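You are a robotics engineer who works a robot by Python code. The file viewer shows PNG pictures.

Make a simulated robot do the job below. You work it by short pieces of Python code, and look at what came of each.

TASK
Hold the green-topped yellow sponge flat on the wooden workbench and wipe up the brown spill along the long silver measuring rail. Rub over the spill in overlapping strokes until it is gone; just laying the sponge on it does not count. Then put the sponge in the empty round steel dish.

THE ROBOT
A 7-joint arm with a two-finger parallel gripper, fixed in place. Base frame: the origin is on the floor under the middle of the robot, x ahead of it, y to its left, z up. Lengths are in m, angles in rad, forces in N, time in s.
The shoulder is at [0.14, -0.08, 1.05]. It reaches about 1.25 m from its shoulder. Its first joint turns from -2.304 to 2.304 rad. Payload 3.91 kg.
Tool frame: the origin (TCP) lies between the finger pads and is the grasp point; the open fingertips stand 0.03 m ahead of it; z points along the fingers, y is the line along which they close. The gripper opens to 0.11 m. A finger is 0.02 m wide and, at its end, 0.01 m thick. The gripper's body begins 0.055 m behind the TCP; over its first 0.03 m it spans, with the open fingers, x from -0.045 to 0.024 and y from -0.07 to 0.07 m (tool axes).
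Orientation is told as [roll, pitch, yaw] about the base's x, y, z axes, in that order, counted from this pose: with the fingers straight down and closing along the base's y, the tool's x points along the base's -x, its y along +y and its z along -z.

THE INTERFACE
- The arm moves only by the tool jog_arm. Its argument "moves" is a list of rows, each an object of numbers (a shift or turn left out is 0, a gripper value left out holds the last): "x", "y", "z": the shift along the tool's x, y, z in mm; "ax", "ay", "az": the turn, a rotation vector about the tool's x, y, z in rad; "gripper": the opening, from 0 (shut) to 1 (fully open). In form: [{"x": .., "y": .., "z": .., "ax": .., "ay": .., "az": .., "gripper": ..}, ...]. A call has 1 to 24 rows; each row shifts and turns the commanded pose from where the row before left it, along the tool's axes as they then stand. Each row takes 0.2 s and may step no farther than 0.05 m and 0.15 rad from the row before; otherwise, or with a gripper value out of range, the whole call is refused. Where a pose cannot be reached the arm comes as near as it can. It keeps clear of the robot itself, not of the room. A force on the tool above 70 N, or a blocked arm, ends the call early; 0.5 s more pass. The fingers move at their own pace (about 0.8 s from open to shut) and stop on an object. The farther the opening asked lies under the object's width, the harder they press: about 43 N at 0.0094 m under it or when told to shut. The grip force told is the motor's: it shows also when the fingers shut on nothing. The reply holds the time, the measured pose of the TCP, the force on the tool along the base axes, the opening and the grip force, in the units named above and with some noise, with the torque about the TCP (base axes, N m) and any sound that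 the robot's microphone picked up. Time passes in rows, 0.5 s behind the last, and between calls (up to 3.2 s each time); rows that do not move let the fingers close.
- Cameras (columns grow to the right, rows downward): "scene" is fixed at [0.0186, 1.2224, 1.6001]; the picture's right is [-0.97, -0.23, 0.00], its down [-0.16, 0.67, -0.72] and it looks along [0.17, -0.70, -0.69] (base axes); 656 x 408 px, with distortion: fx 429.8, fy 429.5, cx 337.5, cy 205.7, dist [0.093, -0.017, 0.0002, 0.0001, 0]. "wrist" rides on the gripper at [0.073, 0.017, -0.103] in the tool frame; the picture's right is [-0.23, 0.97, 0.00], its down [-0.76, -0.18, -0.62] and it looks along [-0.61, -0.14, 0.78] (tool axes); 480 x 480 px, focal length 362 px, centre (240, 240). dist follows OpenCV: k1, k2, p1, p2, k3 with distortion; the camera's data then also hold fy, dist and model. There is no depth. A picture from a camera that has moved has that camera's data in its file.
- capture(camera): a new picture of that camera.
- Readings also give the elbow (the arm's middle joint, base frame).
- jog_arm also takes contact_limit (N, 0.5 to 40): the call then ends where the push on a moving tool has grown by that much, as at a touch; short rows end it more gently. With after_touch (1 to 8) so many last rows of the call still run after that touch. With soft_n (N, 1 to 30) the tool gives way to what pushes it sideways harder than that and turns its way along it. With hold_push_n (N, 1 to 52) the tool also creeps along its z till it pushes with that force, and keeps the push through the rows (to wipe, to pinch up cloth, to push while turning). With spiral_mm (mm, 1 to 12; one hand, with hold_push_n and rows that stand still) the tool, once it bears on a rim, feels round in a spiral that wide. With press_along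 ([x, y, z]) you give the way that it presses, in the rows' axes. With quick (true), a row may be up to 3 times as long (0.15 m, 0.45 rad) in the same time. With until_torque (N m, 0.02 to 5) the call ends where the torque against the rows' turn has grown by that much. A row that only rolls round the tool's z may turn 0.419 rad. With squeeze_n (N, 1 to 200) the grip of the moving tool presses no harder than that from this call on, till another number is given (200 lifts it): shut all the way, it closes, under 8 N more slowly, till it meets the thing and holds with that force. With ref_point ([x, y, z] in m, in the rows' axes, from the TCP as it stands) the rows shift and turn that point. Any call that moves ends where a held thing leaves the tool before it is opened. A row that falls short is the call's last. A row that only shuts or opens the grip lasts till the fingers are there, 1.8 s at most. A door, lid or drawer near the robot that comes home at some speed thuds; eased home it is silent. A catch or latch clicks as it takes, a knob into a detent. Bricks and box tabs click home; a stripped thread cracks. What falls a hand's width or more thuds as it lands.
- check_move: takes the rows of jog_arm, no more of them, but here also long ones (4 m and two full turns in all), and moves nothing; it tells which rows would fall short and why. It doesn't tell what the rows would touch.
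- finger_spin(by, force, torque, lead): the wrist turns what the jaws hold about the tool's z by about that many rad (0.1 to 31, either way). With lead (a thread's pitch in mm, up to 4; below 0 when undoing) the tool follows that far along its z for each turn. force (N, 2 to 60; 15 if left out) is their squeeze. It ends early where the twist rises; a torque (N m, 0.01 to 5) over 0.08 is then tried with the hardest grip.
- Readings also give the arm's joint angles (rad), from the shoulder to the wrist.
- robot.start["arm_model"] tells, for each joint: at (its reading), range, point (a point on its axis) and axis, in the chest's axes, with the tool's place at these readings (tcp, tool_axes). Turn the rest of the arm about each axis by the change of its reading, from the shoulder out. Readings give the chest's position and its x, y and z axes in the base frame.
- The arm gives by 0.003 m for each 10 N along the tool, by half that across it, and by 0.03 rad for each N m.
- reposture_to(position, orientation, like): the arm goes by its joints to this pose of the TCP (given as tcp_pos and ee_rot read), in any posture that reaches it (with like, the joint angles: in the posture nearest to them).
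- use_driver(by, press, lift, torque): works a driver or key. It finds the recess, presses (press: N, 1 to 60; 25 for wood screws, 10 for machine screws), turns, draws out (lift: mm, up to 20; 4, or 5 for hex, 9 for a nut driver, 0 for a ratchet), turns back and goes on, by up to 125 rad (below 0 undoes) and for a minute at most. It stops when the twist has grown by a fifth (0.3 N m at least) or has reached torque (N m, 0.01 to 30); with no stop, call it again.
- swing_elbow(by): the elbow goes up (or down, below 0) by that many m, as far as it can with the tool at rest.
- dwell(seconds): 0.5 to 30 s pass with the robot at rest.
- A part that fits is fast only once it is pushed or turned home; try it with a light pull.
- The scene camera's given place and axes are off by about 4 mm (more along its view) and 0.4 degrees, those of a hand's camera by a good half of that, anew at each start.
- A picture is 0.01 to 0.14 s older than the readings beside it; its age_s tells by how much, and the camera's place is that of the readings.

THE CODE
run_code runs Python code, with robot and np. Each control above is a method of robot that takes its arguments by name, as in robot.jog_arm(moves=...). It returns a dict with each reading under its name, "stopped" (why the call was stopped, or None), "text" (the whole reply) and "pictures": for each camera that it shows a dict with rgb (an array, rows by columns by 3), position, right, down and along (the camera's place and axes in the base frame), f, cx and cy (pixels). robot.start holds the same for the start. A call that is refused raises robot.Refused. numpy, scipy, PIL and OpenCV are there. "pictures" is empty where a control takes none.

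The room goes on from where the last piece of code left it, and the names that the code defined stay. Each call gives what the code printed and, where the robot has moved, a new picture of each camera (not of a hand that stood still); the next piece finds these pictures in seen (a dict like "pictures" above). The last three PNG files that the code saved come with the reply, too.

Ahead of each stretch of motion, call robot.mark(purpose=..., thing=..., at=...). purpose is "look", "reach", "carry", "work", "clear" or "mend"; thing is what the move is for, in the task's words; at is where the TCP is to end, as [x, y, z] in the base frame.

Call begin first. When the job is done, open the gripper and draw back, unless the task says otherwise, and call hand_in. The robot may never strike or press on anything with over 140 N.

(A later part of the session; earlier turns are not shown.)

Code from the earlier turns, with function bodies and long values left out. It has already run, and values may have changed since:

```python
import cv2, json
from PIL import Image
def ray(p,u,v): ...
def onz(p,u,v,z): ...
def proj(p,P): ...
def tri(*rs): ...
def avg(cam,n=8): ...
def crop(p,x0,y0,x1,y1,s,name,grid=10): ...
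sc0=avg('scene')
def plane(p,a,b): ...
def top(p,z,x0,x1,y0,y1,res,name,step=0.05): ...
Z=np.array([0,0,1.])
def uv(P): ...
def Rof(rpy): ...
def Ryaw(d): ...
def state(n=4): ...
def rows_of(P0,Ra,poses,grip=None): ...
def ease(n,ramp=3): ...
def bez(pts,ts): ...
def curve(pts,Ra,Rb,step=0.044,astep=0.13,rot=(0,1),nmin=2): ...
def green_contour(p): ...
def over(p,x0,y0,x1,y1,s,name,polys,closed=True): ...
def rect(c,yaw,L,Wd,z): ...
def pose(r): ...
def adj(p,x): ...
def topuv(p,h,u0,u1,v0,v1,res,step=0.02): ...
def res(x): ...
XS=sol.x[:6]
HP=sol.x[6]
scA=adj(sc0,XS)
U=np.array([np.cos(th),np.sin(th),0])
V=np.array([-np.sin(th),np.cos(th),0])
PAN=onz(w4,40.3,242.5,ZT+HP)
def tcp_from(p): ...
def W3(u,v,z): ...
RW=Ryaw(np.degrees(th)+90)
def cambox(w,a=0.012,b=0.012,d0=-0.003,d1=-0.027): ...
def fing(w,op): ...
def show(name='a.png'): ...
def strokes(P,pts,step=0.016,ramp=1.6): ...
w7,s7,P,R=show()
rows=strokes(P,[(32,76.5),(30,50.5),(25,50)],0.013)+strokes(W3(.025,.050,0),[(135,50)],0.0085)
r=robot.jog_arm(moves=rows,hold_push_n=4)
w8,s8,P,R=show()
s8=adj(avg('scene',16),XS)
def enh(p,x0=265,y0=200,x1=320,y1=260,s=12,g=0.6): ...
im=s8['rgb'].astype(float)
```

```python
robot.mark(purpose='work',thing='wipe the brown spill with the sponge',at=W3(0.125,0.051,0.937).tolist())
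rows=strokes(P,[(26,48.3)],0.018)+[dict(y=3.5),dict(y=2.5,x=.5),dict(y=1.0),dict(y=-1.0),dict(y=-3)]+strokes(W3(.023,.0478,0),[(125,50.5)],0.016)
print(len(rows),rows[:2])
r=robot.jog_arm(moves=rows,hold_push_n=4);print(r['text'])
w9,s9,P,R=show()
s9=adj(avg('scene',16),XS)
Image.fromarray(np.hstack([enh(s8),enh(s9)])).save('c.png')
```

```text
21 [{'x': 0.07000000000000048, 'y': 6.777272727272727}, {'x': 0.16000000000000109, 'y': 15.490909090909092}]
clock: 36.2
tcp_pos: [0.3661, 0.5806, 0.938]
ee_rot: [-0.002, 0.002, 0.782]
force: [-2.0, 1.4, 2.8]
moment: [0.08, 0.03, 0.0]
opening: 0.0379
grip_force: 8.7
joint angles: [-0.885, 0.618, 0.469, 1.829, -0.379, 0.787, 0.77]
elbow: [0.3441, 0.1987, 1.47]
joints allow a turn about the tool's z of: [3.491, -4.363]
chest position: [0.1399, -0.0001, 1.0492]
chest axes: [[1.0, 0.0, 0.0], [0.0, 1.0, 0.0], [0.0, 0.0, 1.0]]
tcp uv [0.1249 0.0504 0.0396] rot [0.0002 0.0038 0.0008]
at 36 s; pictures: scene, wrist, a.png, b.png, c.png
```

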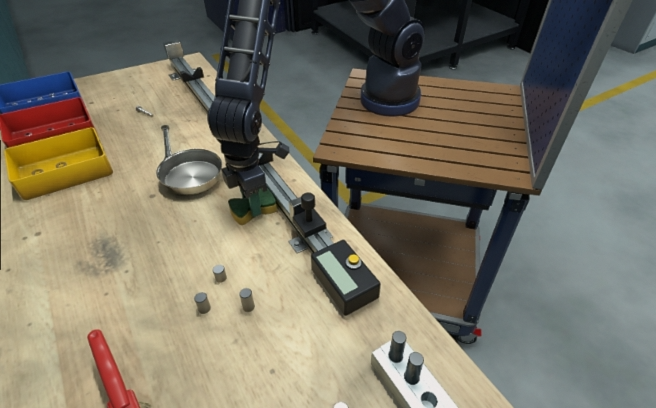

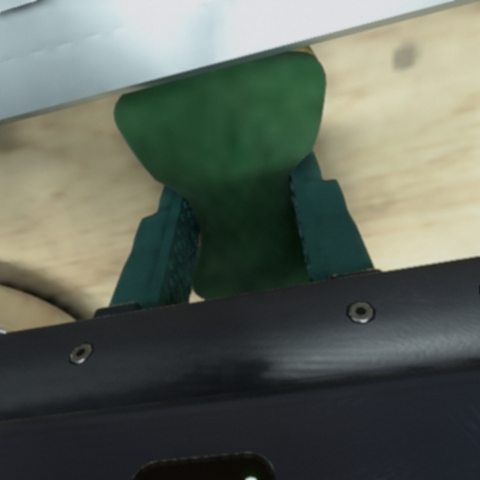

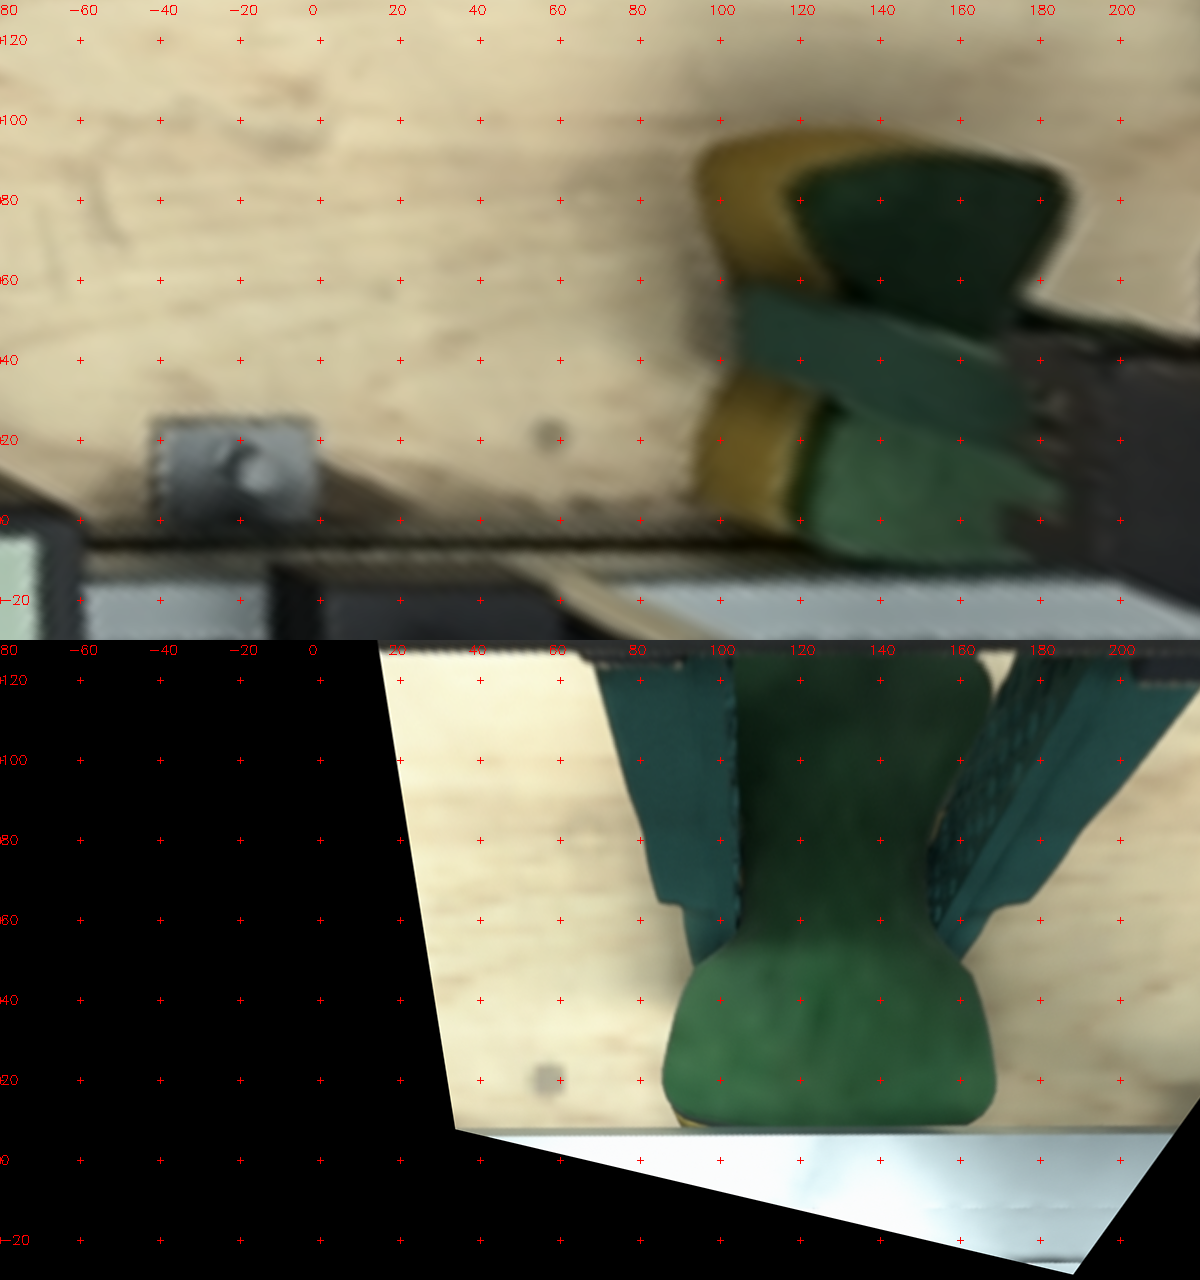

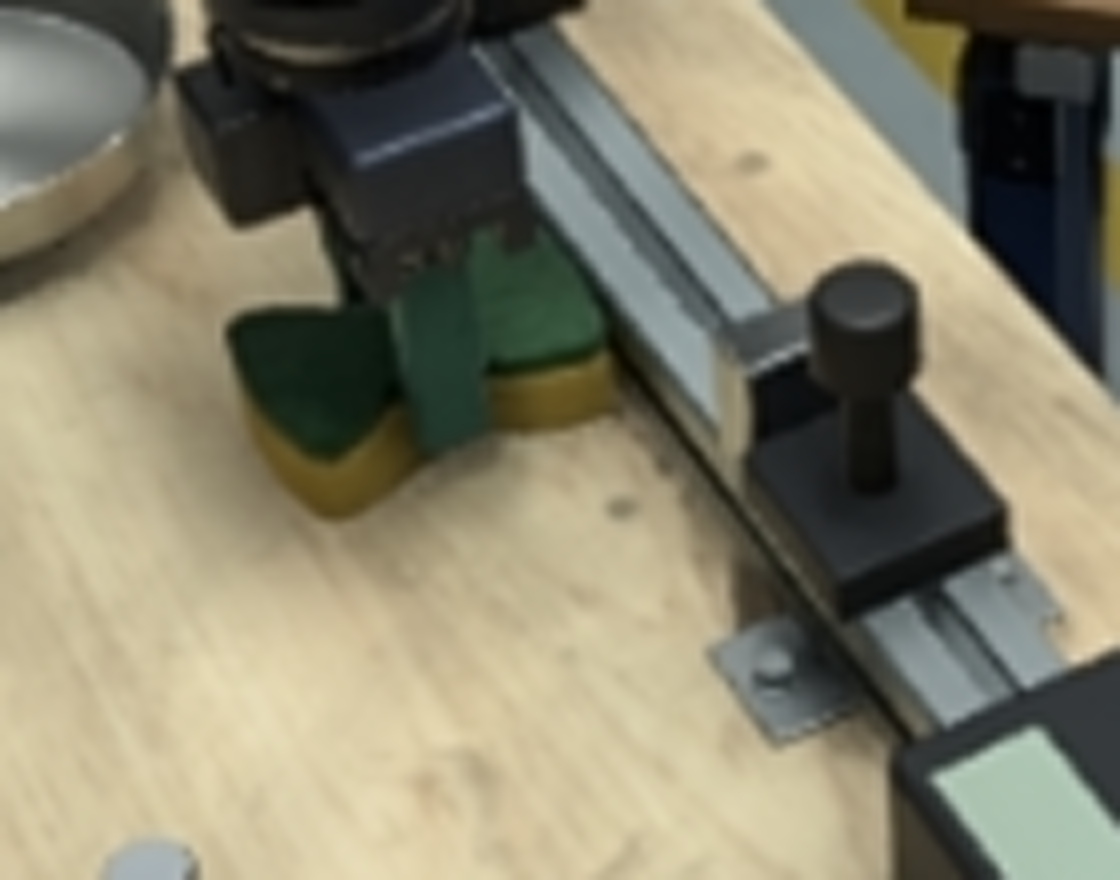

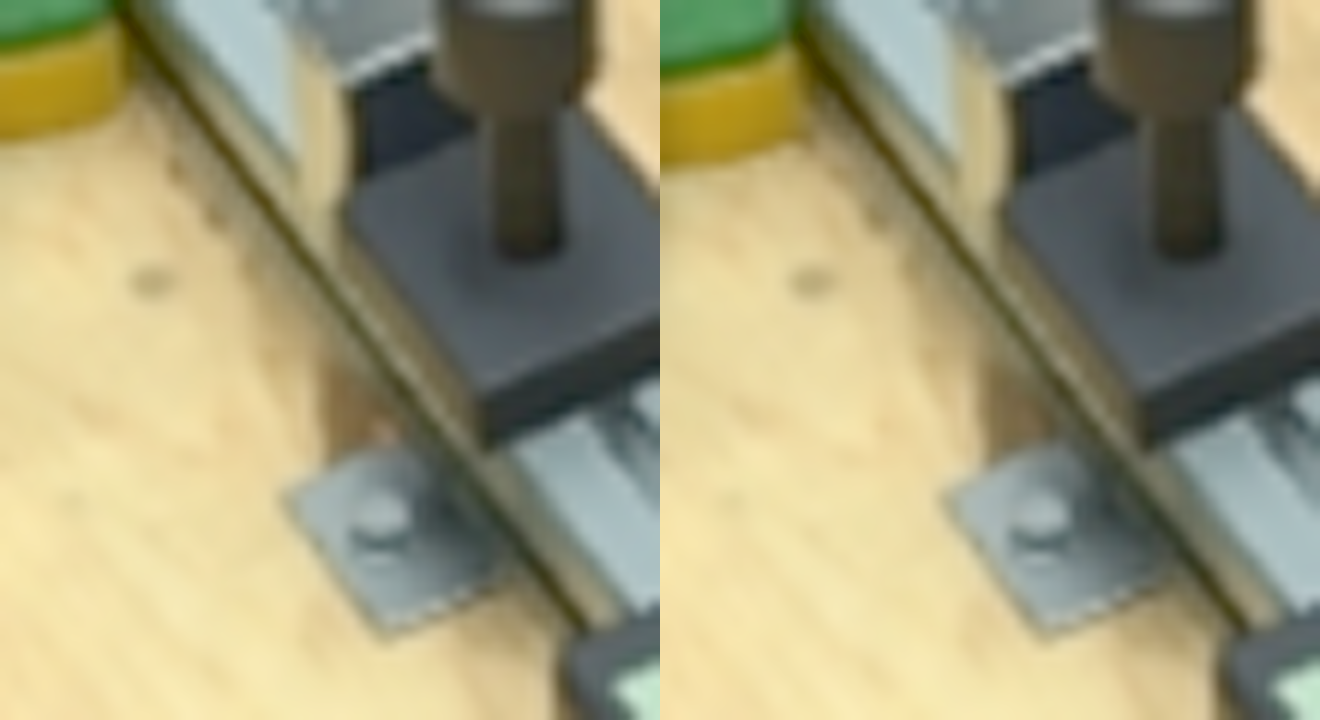

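```python
A=np.r_[PAN[:2],1.005]+V*0.001
ps=curve([P,P+Z*0.07+V*0.012,P+Z*0.11+V*0.025+U*0.02,A+Z*0.035,A],R,RW,step=0.036)
for q,_ in ps:print(uv(q))
robot.mark(purpose='carry',thing='sponge into the round steel dish',at=[float(A[0]),float(A[1]),0.953])
r=robot.jog_arm(moves=rows_of(P,R,ps));print(r['text'])
w10=avg('wrist');s10=adj(avg('scene',12),XS);P,R=tcp_from(w10);print(uv(P))
Image.fromarray(np.vstack([topuv(p,0,-.08,.24,-.03,.13,.00025,0) for p in(scA,s10)])).save('a.png')
crop(w10,0,0,480,320,3,'b.png',20)
Image.fromarray(topuv(w10,HP,.19,.40,.03,.24,.0002,0.01)).save('c.png')
```

```text
[0.125  0.0518 0.0474]
[0.1266 0.0555 0.0663]
[0.1357 0.0636 0.0941]
[0.1578 0.0758 0.1166]
[0.1867 0.089  0.1282]
[0.2178 0.1021 0.1323]
[0.2493 0.1149 0.1307]
[0.2769 0.1257 0.1236]
[0.2919 0.1315 0.1133]
[0.2945 0.1325 0.106 ]
clock: 38.6
tcp_pos: [0.5444, 0.5178, 1.0041]
ee_rot: [-0.006, -0.003, 0.782]
force: [-0.5, 0.2, -0.5]
moment: [0.0, 0.03, 0.0]
opening: 0.038
grip_force: 8.7
joint angles: [-0.635, 0.569, 0.464, 1.742, -0.321, 0.904, 0.454]
elbow: [0.3892, 0.1301, 1.4846]
joints allow a turn about the tool's z of: [3.665, -4.014]
chest position: [0.14, -0.0001, 1.0492]
chest axes: [[1.0, 0.0, -0.0001], [0.0, 1.0, 0.0], [0.0001, 0.0, 1.0]]
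[0.2946 0.1321 0.1047]
at 39 s; pictures: scene, wrist, a.png, b.png, c.png
```

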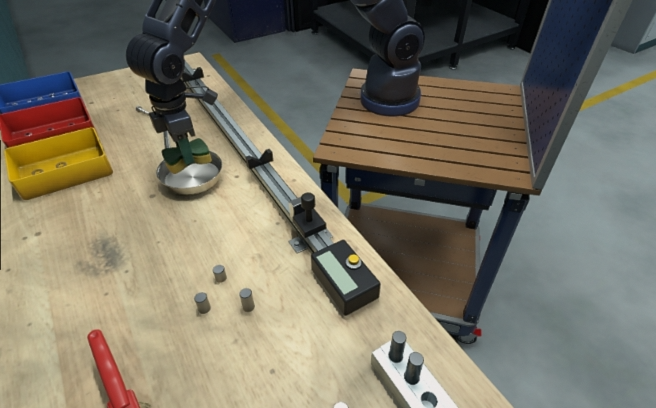

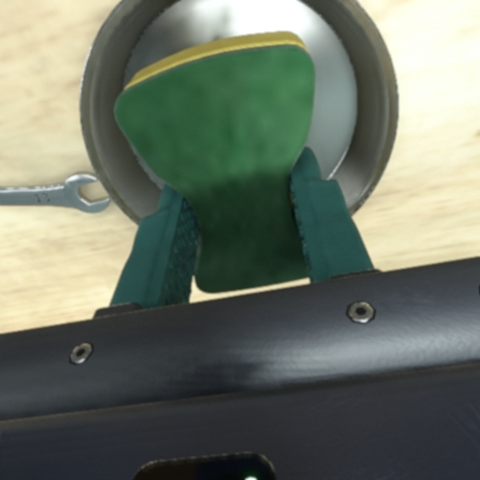

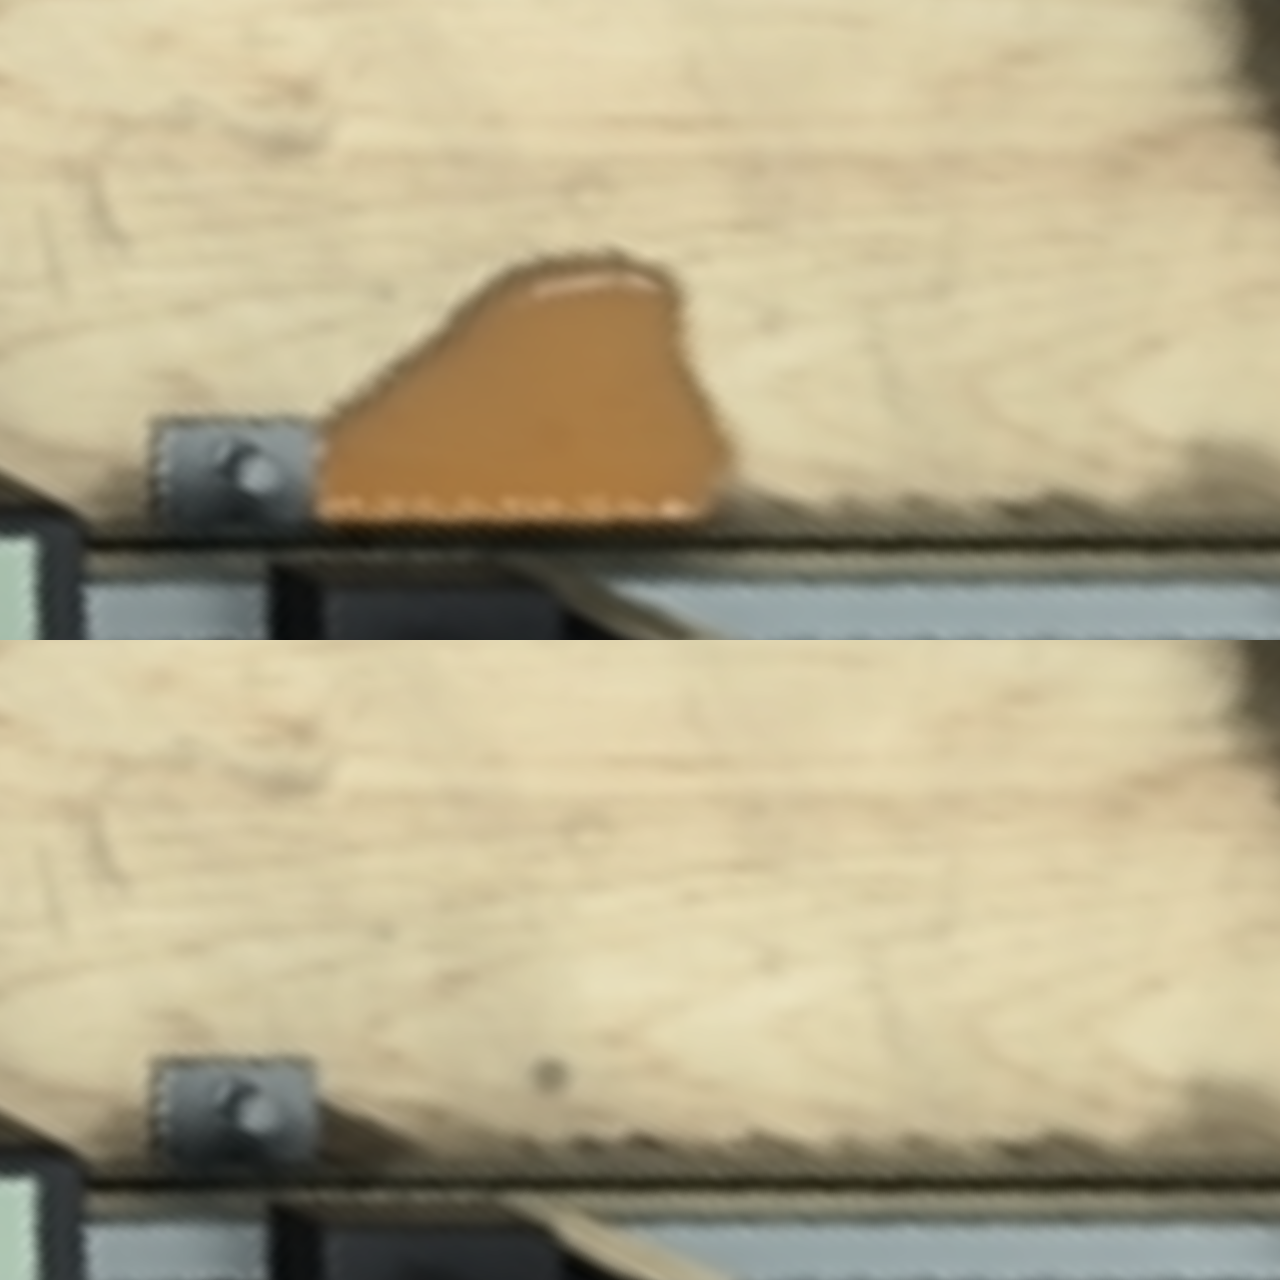

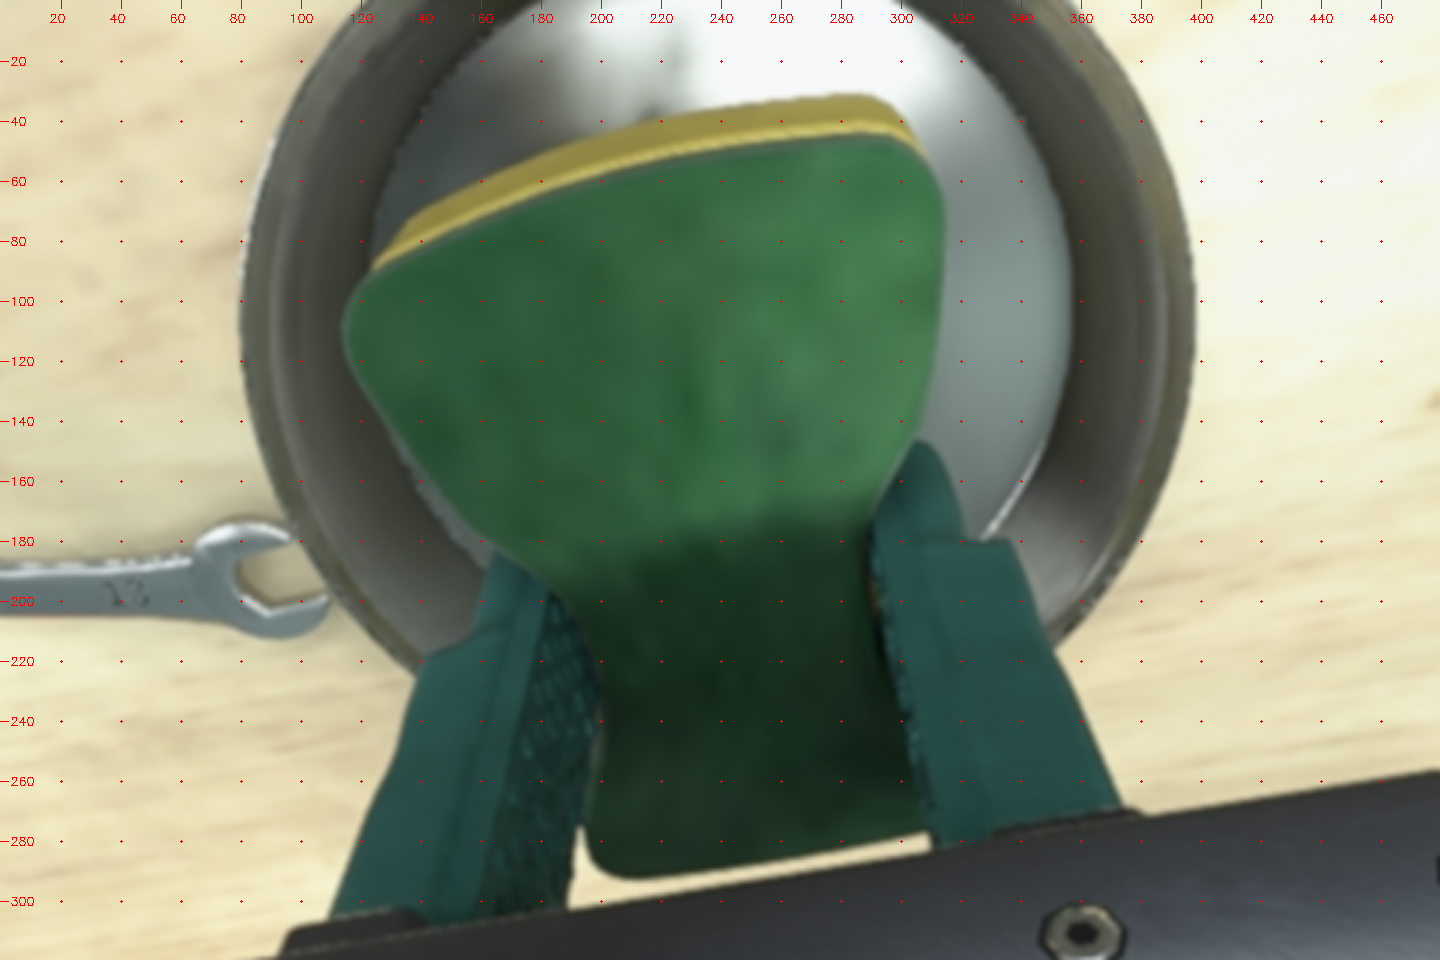

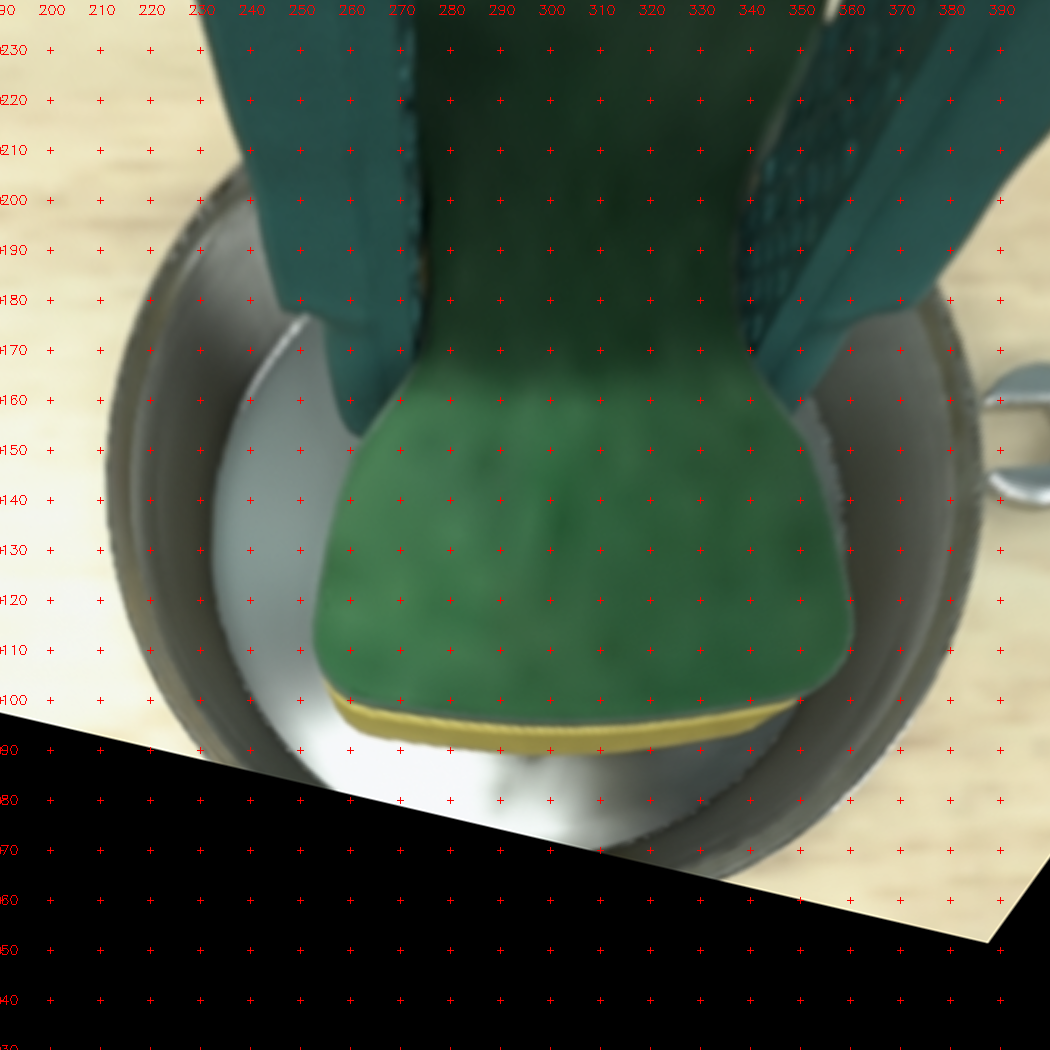

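```python
D=W3(0.2955,0.133,0.9535)
r=robot.jog_arm(moves=rows_of(P,R,curve([P,D],R,RW,step=0.015))+[dict(z=0)]*2);print(r['text'])
```

```text
clock: 40.4
tcp_pos: [0.5467, 0.5175, 0.9551]
ee_rot: [0.003, 0.0, 0.783]
force: [0.0, 0.9, 1.8]
mean force: [-0.67, -0.63, 2.16]
moment: [0.01, 0.02, 0.01]
opening: 0.0381
grip_force: 8.8
joint angles: [-0.634, 0.63, 0.457, 1.761, -0.354, 0.834, 0.475]
elbow: [0.41, 0.1474, 1.4661]
joints allow a turn about the tool's z of: [3.665, -4.014]
chest position: [0.1399, -0.0001, 1.0492]
chest axes: [[1.0, 0.0, 0.0], [0.0, 1.0, 0.0], [0.0, 0.0, 1.0]]
at 40 s; pictures: scene, wrist
```

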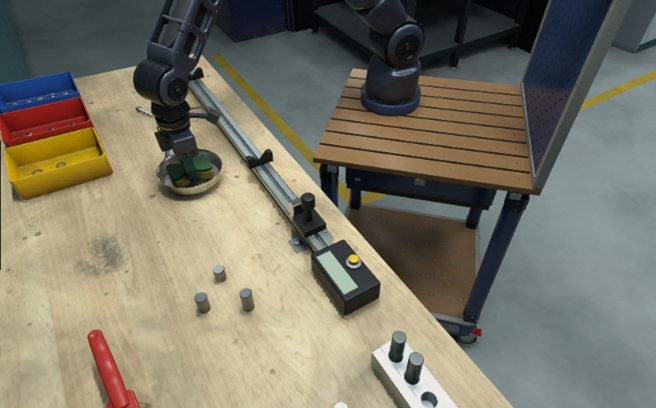

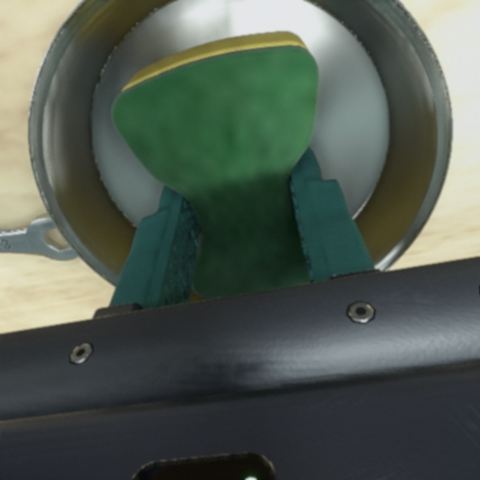

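```python
Eo=D+Z*0.16
robot.mark(purpose='clear',thing='sponge in the round steel dish',at=Eo.tolist())
up=rows_of(D,RW,curve([D,Eo],RW,RW,step=0.04))
for x in up[3:]:x['gripper']=1.0
r=robot.jog_arm(moves=[dict(gripper=0.78)]+up);print(r['text'])
sF=adj(avg('scene',10),XS)
Image.fromarray(sF['rgb']).resize((1640,1020),Image.LANCZOS).save('a.png')
d=np.abs(sF['rgb'].astype(int)-sc0['rgb'].astype(int))
Image.fromarray(np.clip(d*4,0,255).astype(np.uint8)).resize((1312,816)).save('b.png')
```

```text
clock: 43.3
tcp_pos: [0.5478, 0.5191, 1.1142]
ee_rot: [0.003, 0.0, 0.783]
force: [-0.4, -0.4, -0.4]
moment: [0.01, -0.02, -0.01]
opening: 0.1098
grip_force: 0.0
joint angles: [-0.593, 0.473, 0.511, 1.649, -0.251, 1.084, 0.394]
elbow: [0.3611, 0.0918, 1.5154]
joints allow a turn about the tool's z of: [2.967, -4.014]
chest position: [0.1399, -0.0001, 1.0492]
chest axes: [[1.0, 0.0, -0.0001], [0.0, 1.0, 0.0], [0.0001, 0.0, 1.0]]
at 43 s; pictures: scene, wrist, a.png, b.png
```

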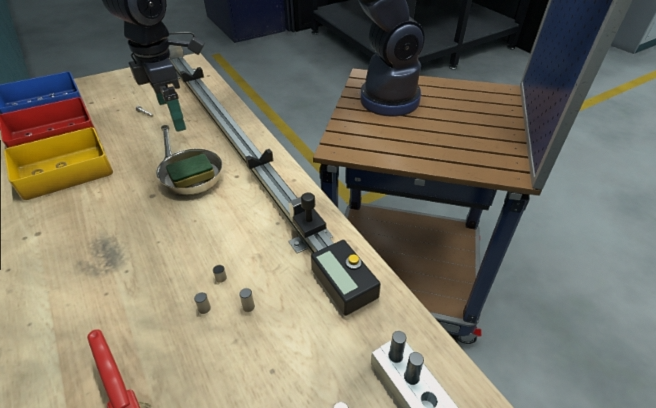

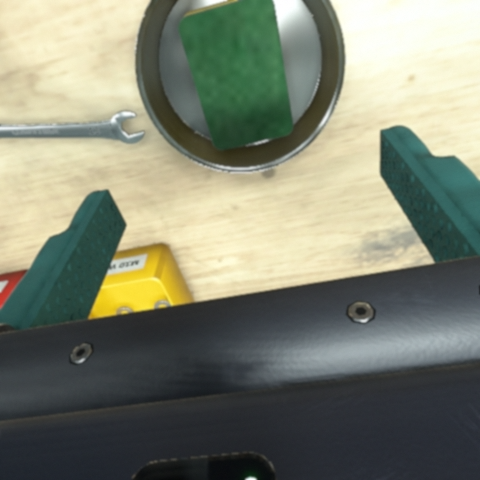

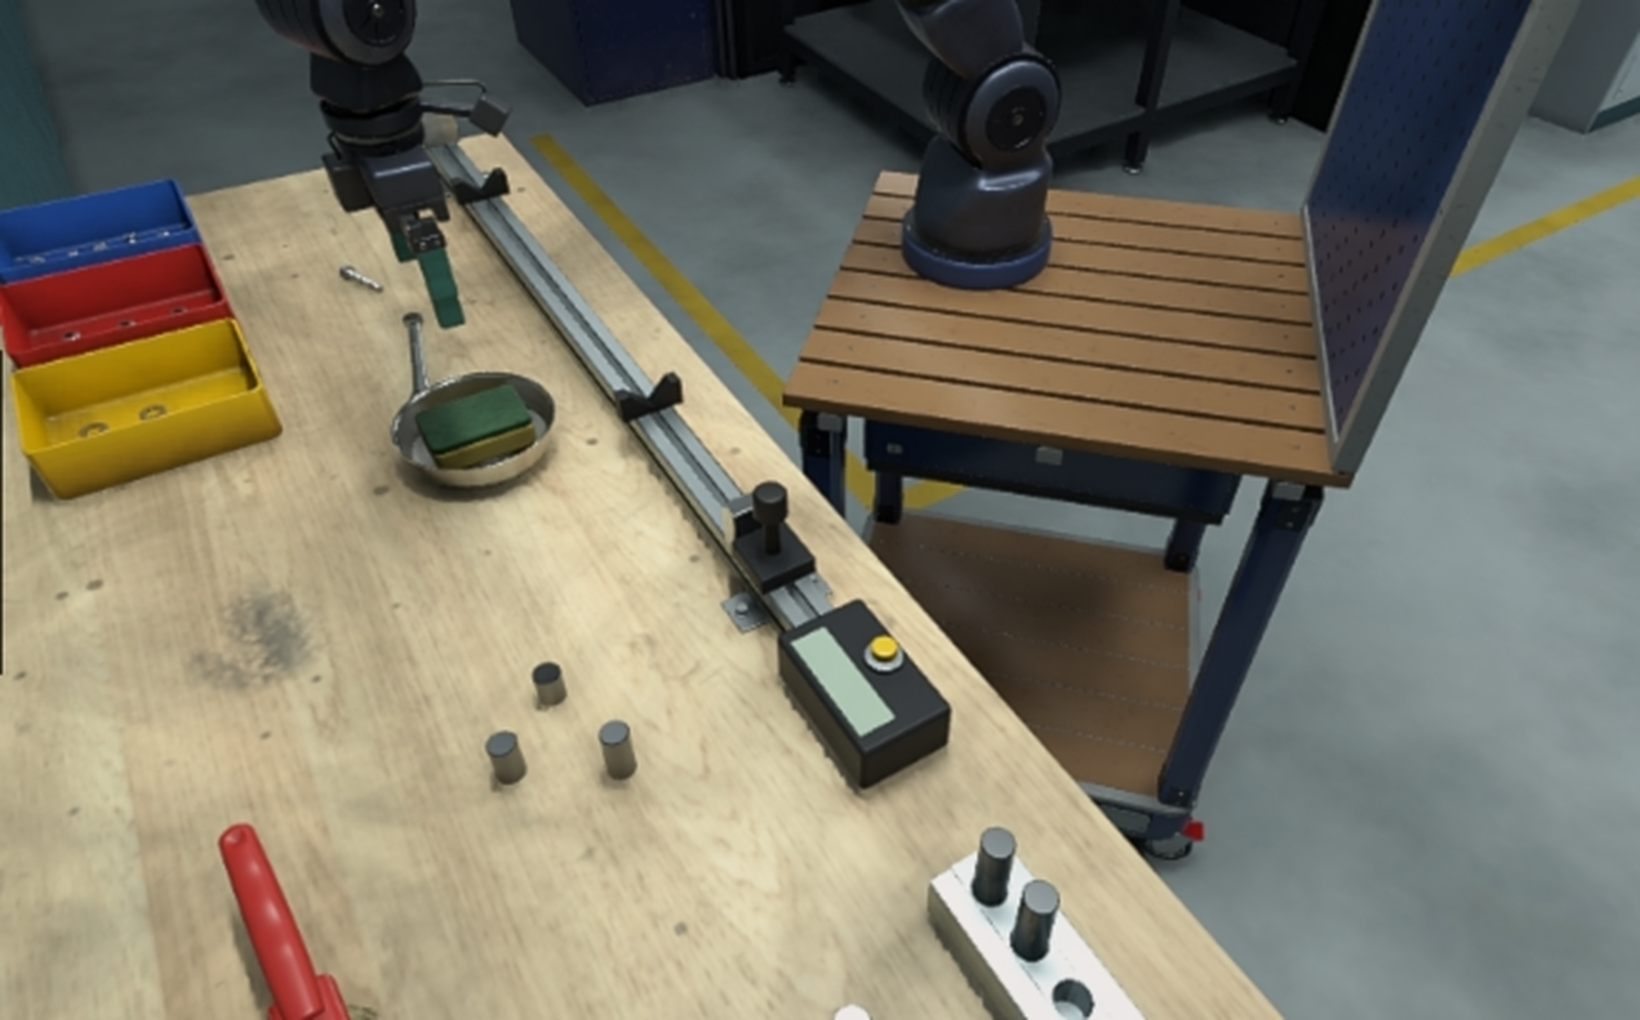

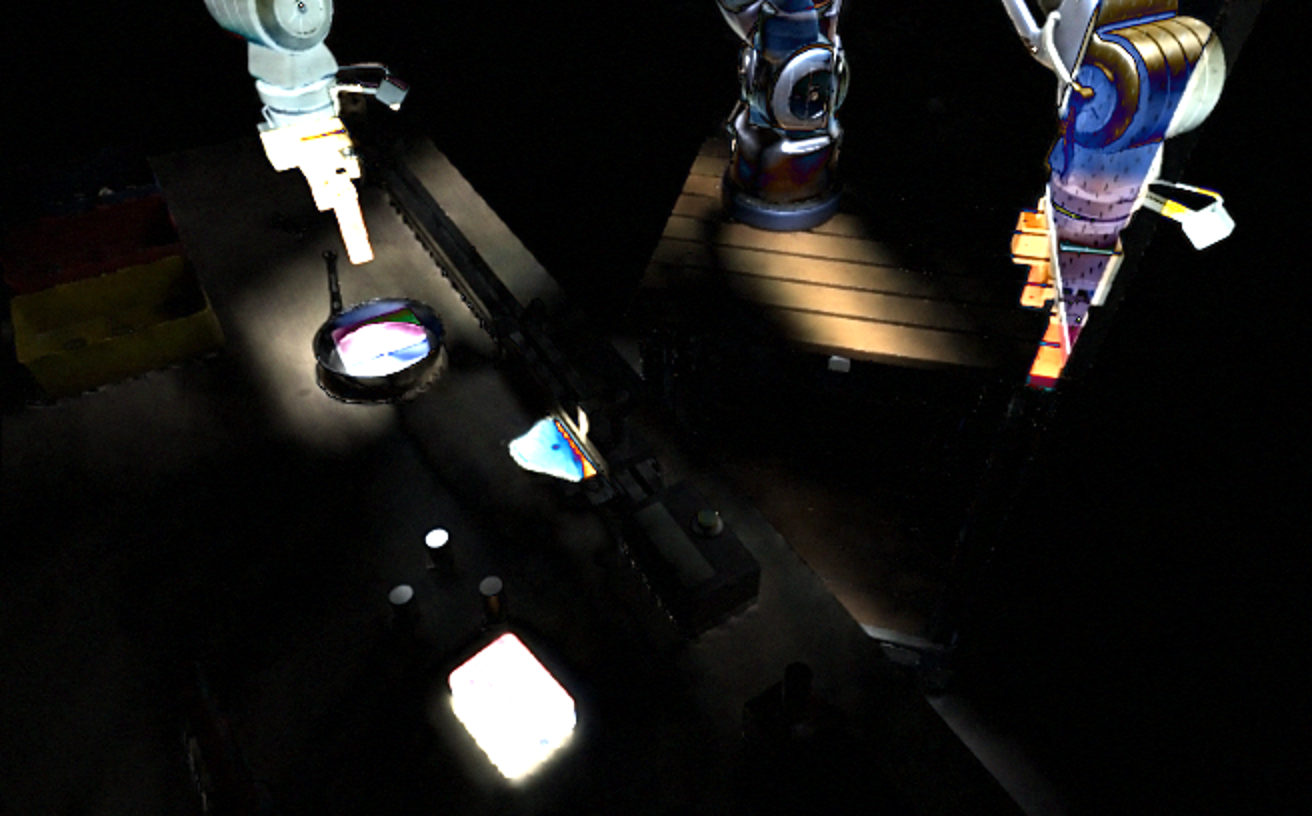

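Request:
hand_in()

```text
Handed in.
```

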